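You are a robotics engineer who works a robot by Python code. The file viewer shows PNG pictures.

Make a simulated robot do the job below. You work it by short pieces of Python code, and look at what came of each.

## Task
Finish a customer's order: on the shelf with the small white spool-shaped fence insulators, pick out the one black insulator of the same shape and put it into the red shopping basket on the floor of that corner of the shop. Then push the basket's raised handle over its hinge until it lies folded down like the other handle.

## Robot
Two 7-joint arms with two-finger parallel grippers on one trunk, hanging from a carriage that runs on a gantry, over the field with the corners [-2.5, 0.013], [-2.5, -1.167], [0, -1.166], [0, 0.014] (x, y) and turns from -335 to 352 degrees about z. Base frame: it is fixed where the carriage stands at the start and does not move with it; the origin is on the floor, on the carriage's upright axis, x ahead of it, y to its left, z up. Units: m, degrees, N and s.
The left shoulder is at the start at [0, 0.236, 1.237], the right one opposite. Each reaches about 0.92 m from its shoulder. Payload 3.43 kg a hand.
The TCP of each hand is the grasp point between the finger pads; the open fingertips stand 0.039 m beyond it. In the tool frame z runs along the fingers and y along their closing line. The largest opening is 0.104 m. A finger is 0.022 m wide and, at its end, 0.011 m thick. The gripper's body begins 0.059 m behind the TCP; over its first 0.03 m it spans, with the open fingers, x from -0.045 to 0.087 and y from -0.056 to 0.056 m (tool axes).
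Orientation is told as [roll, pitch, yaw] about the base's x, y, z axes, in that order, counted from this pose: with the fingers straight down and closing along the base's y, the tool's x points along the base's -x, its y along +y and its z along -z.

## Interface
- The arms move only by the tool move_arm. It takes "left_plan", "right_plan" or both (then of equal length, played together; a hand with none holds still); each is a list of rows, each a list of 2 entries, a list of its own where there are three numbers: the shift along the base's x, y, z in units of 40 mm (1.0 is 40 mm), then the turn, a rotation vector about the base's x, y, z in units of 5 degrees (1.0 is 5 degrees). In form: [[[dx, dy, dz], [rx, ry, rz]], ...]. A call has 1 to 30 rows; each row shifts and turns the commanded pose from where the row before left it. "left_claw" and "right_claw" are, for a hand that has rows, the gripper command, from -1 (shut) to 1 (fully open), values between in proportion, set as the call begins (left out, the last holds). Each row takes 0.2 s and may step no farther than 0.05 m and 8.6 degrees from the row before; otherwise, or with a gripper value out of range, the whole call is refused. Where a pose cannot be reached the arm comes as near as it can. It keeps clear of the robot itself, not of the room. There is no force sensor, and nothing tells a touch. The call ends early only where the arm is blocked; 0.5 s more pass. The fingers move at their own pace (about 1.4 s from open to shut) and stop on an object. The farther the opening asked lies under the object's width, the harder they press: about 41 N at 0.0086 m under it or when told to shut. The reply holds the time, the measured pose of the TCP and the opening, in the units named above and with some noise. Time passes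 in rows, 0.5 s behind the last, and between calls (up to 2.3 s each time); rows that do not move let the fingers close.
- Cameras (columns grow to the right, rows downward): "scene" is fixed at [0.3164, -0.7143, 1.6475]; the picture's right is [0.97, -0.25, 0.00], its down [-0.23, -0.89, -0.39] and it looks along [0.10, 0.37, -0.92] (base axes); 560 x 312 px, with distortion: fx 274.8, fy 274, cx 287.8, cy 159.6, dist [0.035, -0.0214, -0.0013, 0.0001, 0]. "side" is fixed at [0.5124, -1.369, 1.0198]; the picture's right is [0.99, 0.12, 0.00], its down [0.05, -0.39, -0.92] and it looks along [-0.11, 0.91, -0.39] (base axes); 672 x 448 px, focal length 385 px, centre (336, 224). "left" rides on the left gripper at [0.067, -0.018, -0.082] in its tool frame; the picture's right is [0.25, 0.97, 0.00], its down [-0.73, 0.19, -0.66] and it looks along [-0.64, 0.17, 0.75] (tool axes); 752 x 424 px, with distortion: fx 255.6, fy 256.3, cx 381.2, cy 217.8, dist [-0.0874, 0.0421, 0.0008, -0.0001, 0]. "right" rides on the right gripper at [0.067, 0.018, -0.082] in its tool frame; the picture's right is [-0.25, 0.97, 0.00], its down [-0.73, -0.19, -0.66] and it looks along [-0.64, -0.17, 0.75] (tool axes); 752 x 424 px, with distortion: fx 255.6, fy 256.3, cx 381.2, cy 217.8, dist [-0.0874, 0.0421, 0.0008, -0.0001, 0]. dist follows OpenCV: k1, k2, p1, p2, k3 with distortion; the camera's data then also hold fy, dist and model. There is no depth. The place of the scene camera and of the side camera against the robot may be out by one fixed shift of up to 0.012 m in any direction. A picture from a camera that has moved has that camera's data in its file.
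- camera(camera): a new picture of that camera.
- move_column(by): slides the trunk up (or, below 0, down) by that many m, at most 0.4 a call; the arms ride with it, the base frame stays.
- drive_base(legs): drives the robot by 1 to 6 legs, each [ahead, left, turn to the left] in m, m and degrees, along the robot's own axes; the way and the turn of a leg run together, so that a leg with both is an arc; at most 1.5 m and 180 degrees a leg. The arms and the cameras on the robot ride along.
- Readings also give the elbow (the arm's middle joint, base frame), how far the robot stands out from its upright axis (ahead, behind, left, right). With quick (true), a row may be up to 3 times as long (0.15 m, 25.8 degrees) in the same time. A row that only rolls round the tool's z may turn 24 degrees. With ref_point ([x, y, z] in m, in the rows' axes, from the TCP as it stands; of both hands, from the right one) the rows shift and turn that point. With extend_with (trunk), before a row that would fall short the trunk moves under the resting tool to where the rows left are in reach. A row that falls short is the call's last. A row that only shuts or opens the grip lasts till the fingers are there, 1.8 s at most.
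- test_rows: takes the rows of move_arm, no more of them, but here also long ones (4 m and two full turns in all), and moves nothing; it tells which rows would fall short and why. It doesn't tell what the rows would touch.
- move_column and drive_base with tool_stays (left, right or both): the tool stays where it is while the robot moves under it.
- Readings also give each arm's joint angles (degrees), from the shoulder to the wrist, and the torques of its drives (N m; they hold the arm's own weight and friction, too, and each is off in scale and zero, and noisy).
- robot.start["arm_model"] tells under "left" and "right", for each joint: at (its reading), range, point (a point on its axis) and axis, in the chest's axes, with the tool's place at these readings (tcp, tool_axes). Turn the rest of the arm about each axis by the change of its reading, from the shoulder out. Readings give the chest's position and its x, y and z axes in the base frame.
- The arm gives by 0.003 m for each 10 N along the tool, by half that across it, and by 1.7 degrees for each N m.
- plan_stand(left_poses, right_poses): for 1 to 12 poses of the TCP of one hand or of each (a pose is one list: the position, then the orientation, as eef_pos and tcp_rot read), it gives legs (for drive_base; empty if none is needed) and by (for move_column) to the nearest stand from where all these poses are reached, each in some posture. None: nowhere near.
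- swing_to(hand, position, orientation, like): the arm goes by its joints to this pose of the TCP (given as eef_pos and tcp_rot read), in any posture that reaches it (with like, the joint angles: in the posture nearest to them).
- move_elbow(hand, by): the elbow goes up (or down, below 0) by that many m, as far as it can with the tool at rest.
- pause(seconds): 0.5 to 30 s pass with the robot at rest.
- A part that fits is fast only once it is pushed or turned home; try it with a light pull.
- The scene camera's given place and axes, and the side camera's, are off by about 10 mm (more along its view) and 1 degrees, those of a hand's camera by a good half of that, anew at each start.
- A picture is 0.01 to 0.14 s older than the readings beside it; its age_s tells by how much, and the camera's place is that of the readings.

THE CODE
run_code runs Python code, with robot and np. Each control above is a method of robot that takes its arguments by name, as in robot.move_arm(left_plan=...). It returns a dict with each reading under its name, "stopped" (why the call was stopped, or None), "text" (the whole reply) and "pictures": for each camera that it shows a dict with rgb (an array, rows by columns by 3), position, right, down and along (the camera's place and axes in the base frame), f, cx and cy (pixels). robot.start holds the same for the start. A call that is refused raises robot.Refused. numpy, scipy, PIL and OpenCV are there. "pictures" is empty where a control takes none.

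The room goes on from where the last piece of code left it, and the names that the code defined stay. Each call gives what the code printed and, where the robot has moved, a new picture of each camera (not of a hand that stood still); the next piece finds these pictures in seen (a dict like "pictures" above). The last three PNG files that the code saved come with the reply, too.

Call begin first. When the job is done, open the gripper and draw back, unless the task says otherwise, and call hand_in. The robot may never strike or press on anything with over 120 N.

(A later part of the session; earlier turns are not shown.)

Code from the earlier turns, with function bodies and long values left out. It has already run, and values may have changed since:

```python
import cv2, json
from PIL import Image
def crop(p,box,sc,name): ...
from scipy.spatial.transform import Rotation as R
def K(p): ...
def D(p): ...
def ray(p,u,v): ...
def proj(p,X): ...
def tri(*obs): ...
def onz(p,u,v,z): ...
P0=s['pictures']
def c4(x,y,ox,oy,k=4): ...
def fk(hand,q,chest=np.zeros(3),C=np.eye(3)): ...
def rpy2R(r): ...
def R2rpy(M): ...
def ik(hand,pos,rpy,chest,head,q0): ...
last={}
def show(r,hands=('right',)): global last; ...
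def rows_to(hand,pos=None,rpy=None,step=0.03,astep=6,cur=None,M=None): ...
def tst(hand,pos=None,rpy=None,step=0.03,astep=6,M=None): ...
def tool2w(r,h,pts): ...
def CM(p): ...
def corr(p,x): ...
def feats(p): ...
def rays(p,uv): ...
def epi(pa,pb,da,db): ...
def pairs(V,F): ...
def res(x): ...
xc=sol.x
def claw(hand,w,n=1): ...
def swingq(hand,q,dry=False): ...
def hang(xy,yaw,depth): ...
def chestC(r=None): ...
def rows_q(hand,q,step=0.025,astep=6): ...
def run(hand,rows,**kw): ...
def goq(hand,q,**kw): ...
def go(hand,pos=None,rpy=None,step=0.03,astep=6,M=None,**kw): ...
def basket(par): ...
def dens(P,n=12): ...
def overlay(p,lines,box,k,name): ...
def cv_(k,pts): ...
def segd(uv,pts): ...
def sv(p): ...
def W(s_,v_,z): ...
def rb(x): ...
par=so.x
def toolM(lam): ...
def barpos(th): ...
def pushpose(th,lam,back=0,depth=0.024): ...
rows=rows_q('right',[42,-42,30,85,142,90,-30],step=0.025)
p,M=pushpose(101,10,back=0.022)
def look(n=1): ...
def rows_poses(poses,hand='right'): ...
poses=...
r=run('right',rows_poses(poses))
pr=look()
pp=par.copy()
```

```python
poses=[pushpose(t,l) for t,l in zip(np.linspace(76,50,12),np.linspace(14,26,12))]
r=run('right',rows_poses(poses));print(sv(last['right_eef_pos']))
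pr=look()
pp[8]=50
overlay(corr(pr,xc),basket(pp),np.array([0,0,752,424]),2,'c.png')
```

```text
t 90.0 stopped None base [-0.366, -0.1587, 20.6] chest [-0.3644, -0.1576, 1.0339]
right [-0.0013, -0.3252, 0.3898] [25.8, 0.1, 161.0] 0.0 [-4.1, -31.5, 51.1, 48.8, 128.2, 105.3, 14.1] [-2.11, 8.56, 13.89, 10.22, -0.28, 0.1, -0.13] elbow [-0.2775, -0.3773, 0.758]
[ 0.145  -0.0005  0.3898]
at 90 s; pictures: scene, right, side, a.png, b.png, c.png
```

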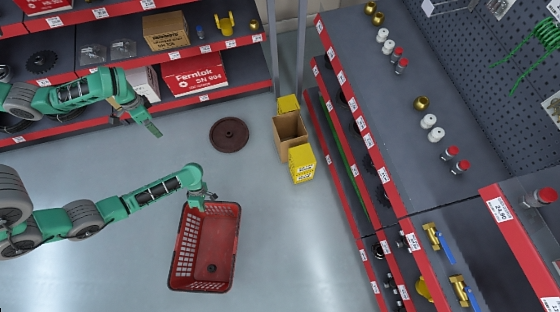

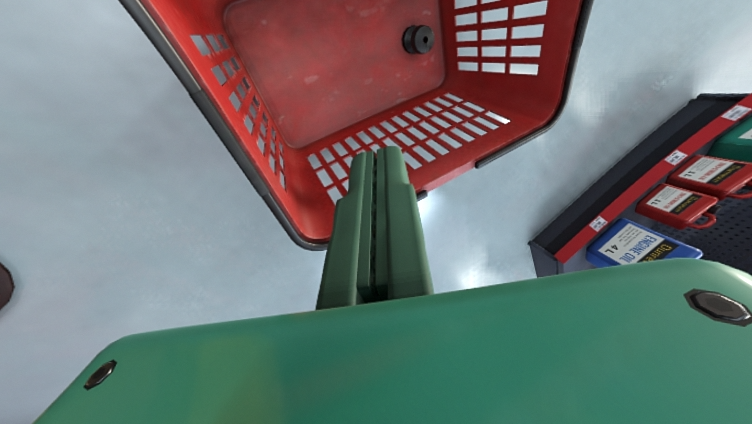

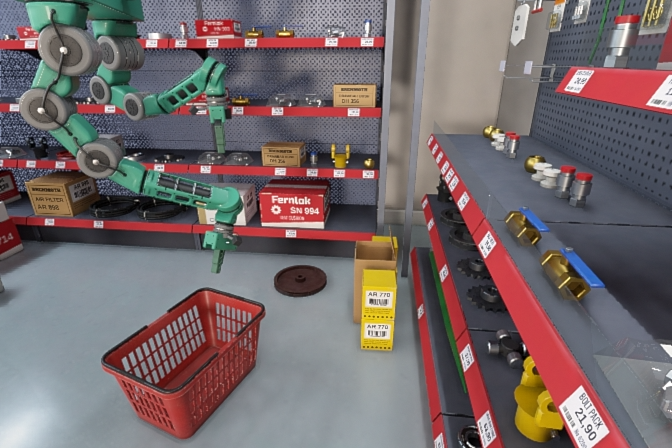

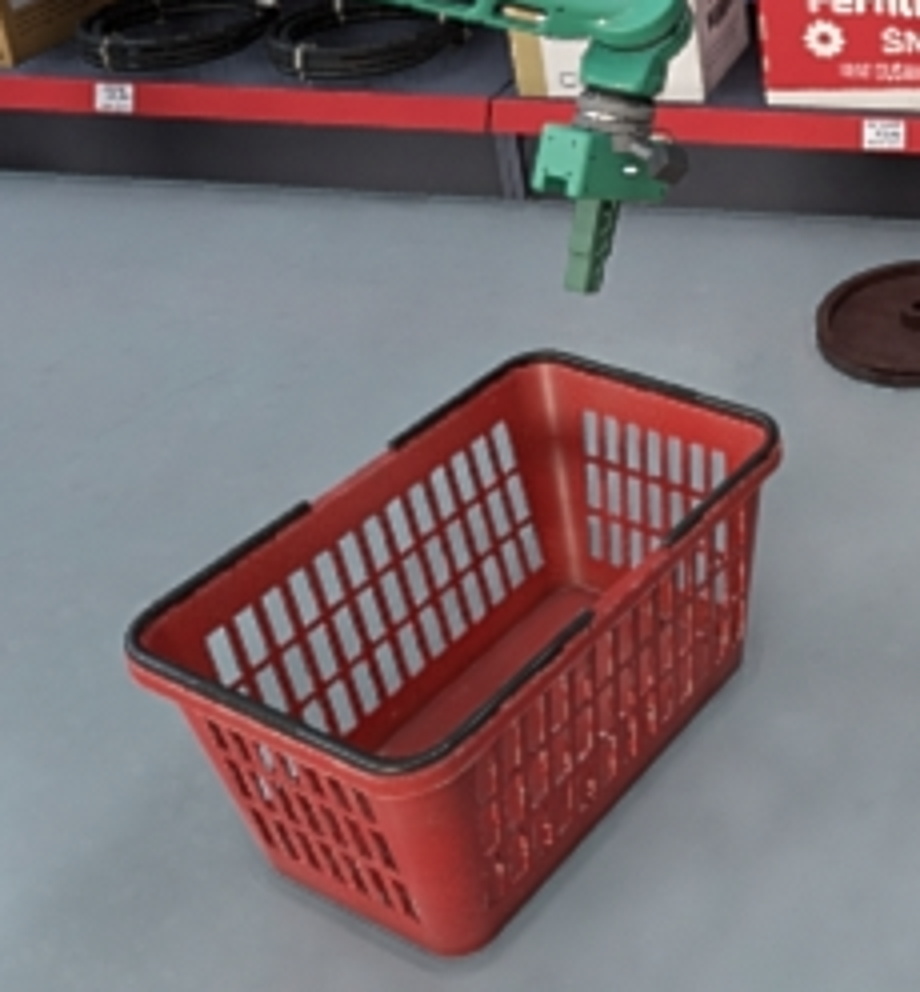

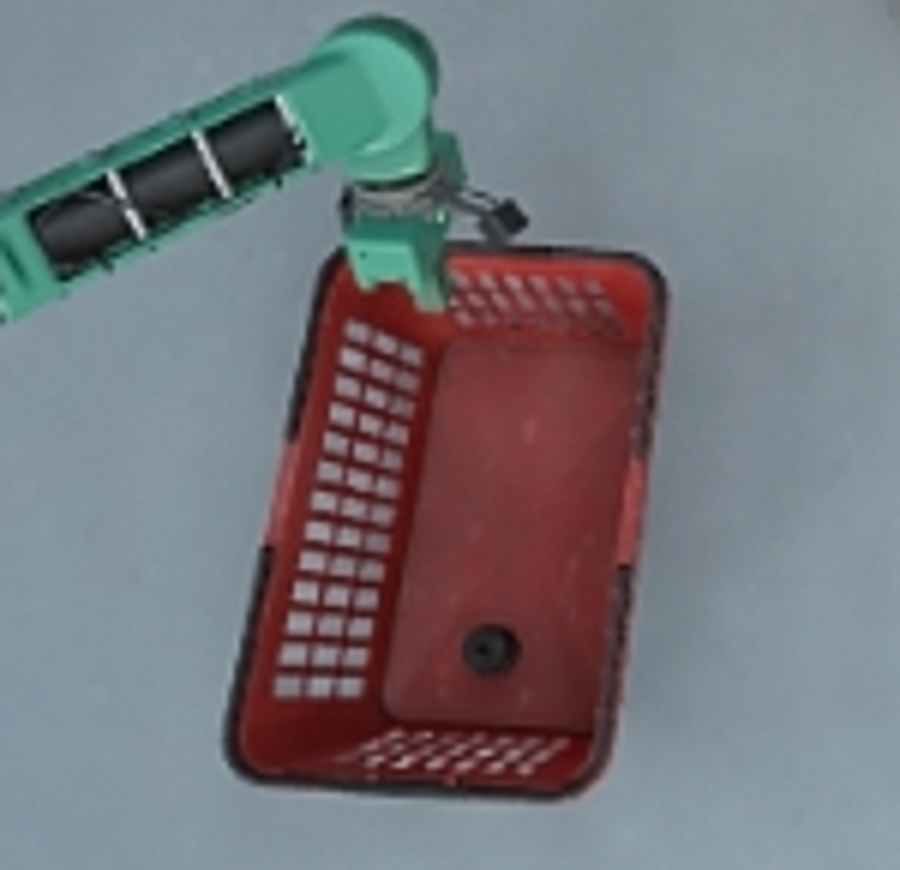

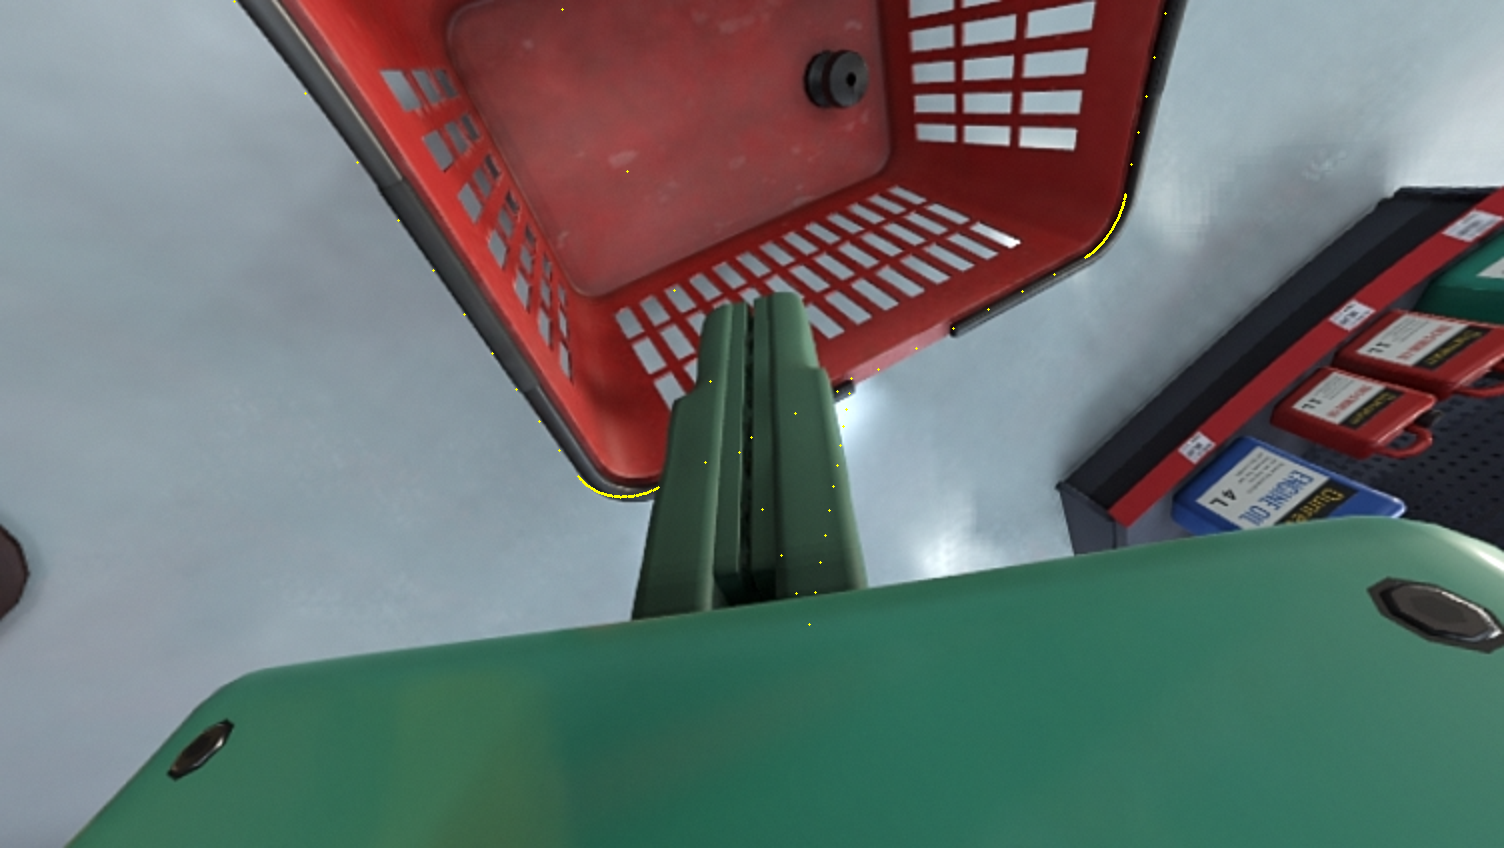

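```python
r=robot.move_column(by=0.35);show(r)
r=claw('right',0.104)
r=robot.pause(seconds=2);show(r,('left','right'))
s1=robot.camera(camera='scene')['pictures']['scene'];s2=robot.camera(camera='side')['pictures']['side']
for a,b,n in((s1,P0['scene'],'a.png'),(s2,P0['side'],'b.png')):
    d=np.abs(cv2.GaussianBlur(a['rgb'].astype(float),(3,3),0)-cv2.GaussianBlur(b['rgb'].astype(float),(3,3),0)).max(2)
    im=np.concatenate([a['rgb'],np.repeat(np.clip(d*4,0,255).astype(np.uint8)[...,None],3,2)],0)
    Image.fromarray(im).resize((int(im.shape[1]*1.5),int(im.shape[0]*1.5))).save(n)
crop(s2,(70,250,300,448),4,'c.png')
```

```text
t 94.9 stopped None base [-0.366, -0.1587, 20.6] chest [-0.3635, -0.1572, 1.3852]
right [-0.0017, -0.3271, 0.7397] [26.0, 0.0, 160.9] 0.0 [-4.1, -31.6, 51.7, 48.0, 128.4, 105.0, 14.4] [-1.74, 7.15, 14.11, 10.67, -0.32, 0.19, -0.08] elbow [-0.2758, -0.376, 1.1087]
t 97.0 stopped None base [-0.366, -0.1587, 20.6] chest [-0.3635, -0.1572, 1.3853]
right [-0.0017, -0.327, 0.7399] [26.0, 0.0, 160.9] 0.1036 [-4.1, -31.6, 51.7, 48.0, 128.3, 105.0, 14.4] [-1.21, 7.98, 13.56, 10.22, -0.26, 0.08, 0.0] elbow [-0.2758, -0.376, 1.1087]
t 99.0 stopped None base [-0.366, -0.1587, 20.6] chest [-0.3635, -0.1572, 1.3853]
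left [-0.0484, -0.0636, 1.1054] [0.0, -0.1, 20.2] 0.1039 [-38.0, -37.5, 95.3, 56.3, 62.8, -151.2, 100.8] [-1.06, 10.95, 17.5, 9.46, 0.06, -0.04, 0.08] elbow [-0.3897, 0.0465, 1.201]
right [-0.0025, -0.3266, 0.7407] [26.0, 0.0, 160.9] 0.1036 [-4.0, -31.7, 51.7, 48.1, 128.3, 104.9, 14.3] [-1.73, 8.4, 13.1, 10.12, -0.27, 0.12, 0.11] elbow [-0.2773, -0.3767, 1.1063]
at 99 s; pictures: scene, right, left, side, a.png, b.png, c.png
```

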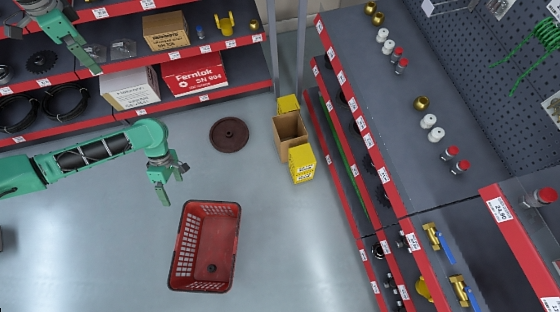

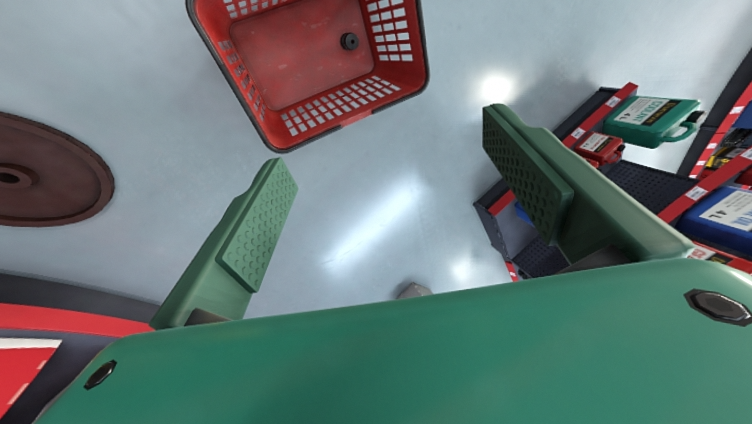

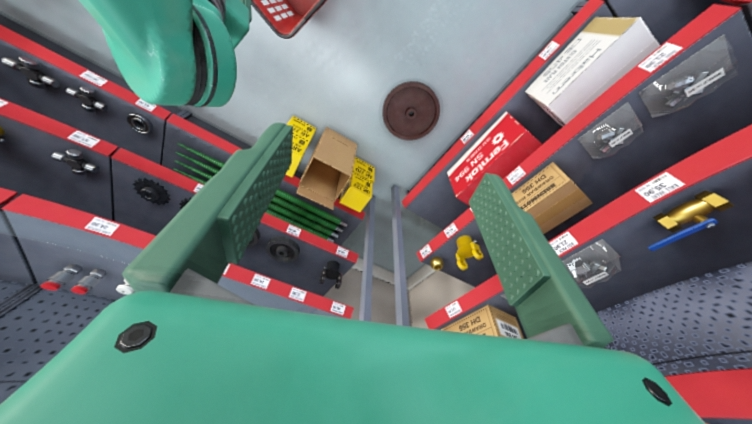

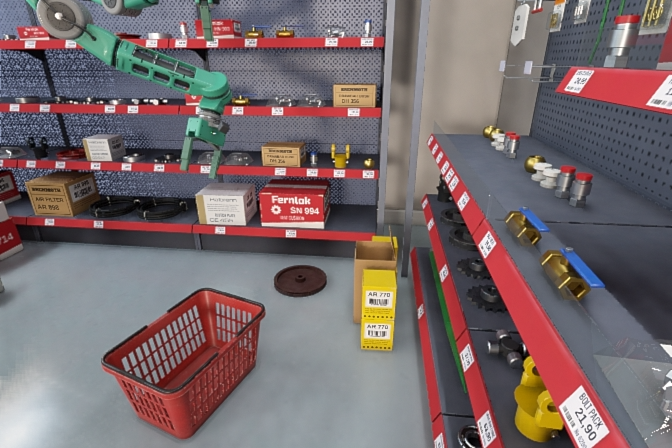

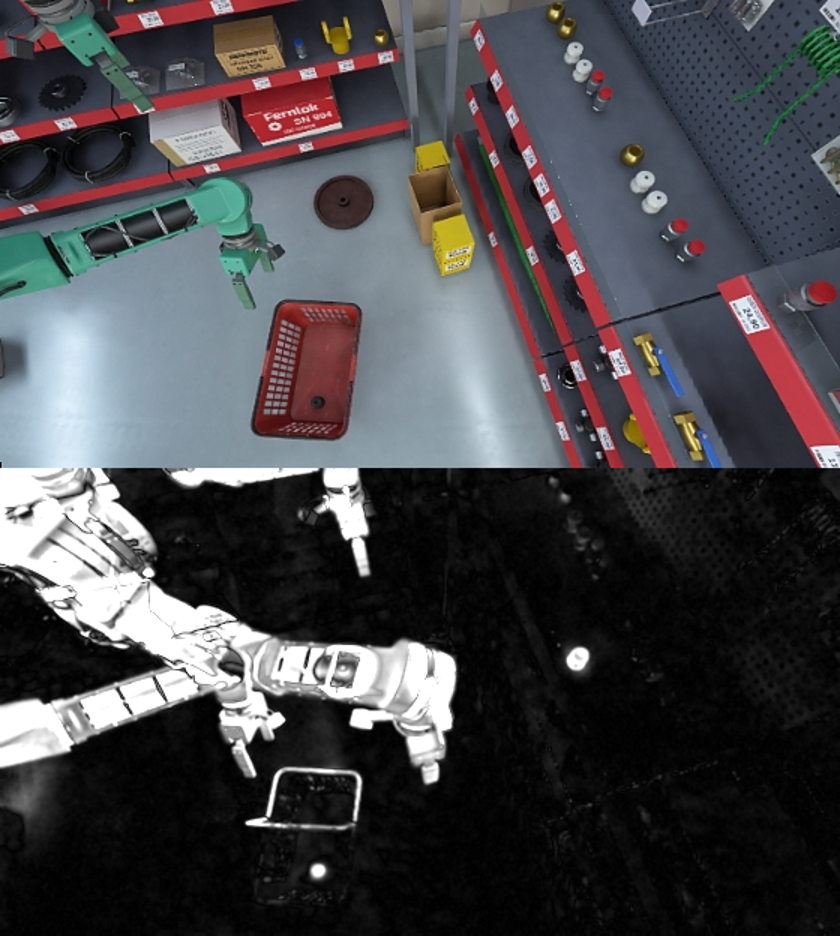

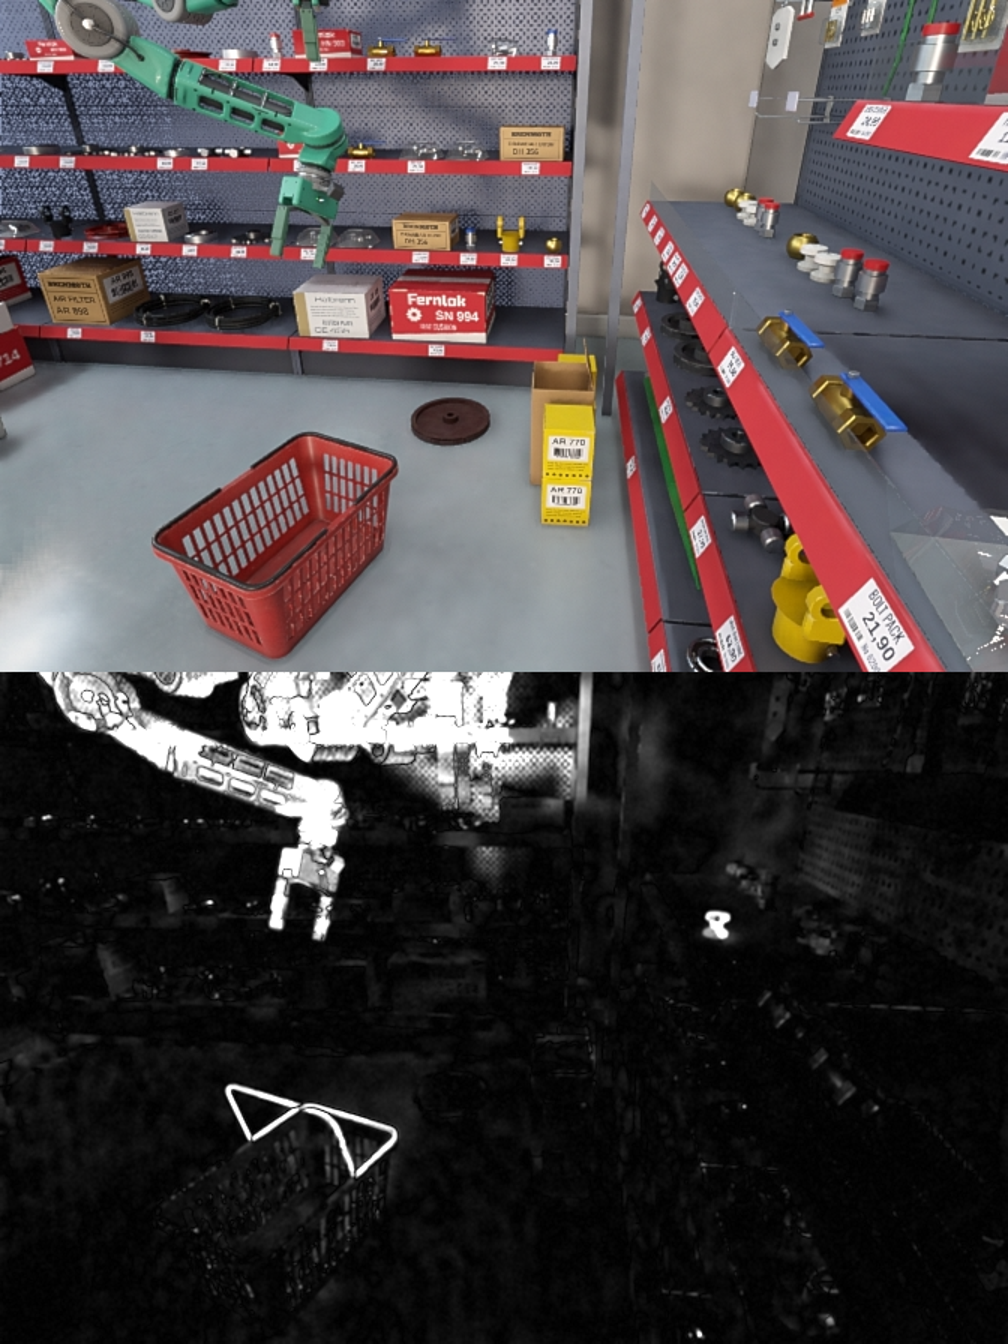

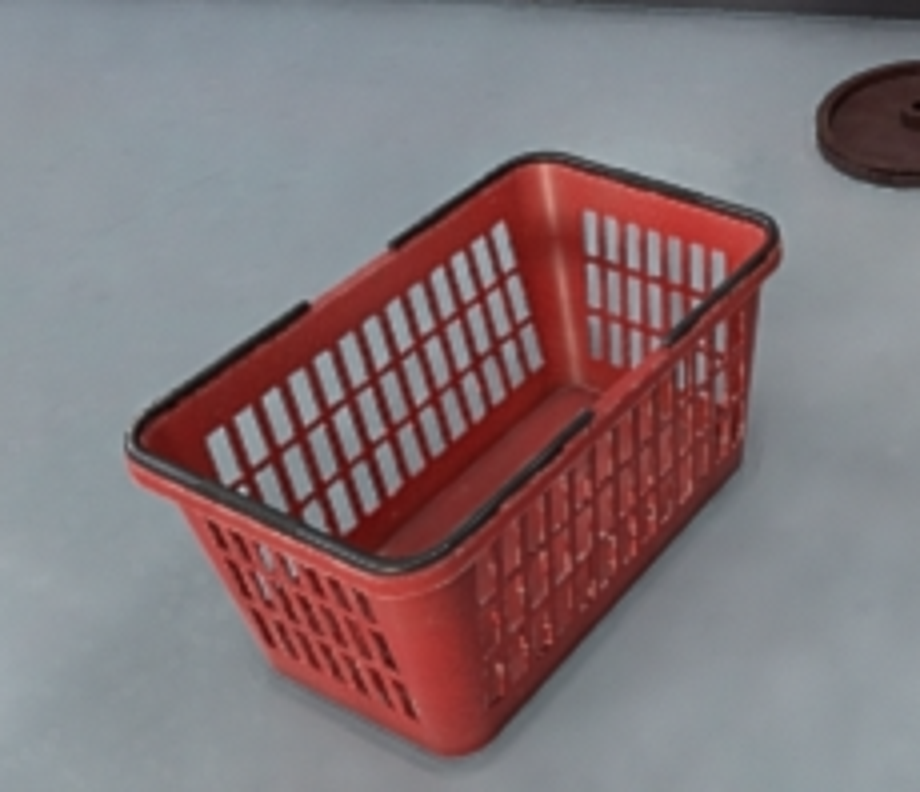

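Request:
hand_in()

```text
Handed in.
```

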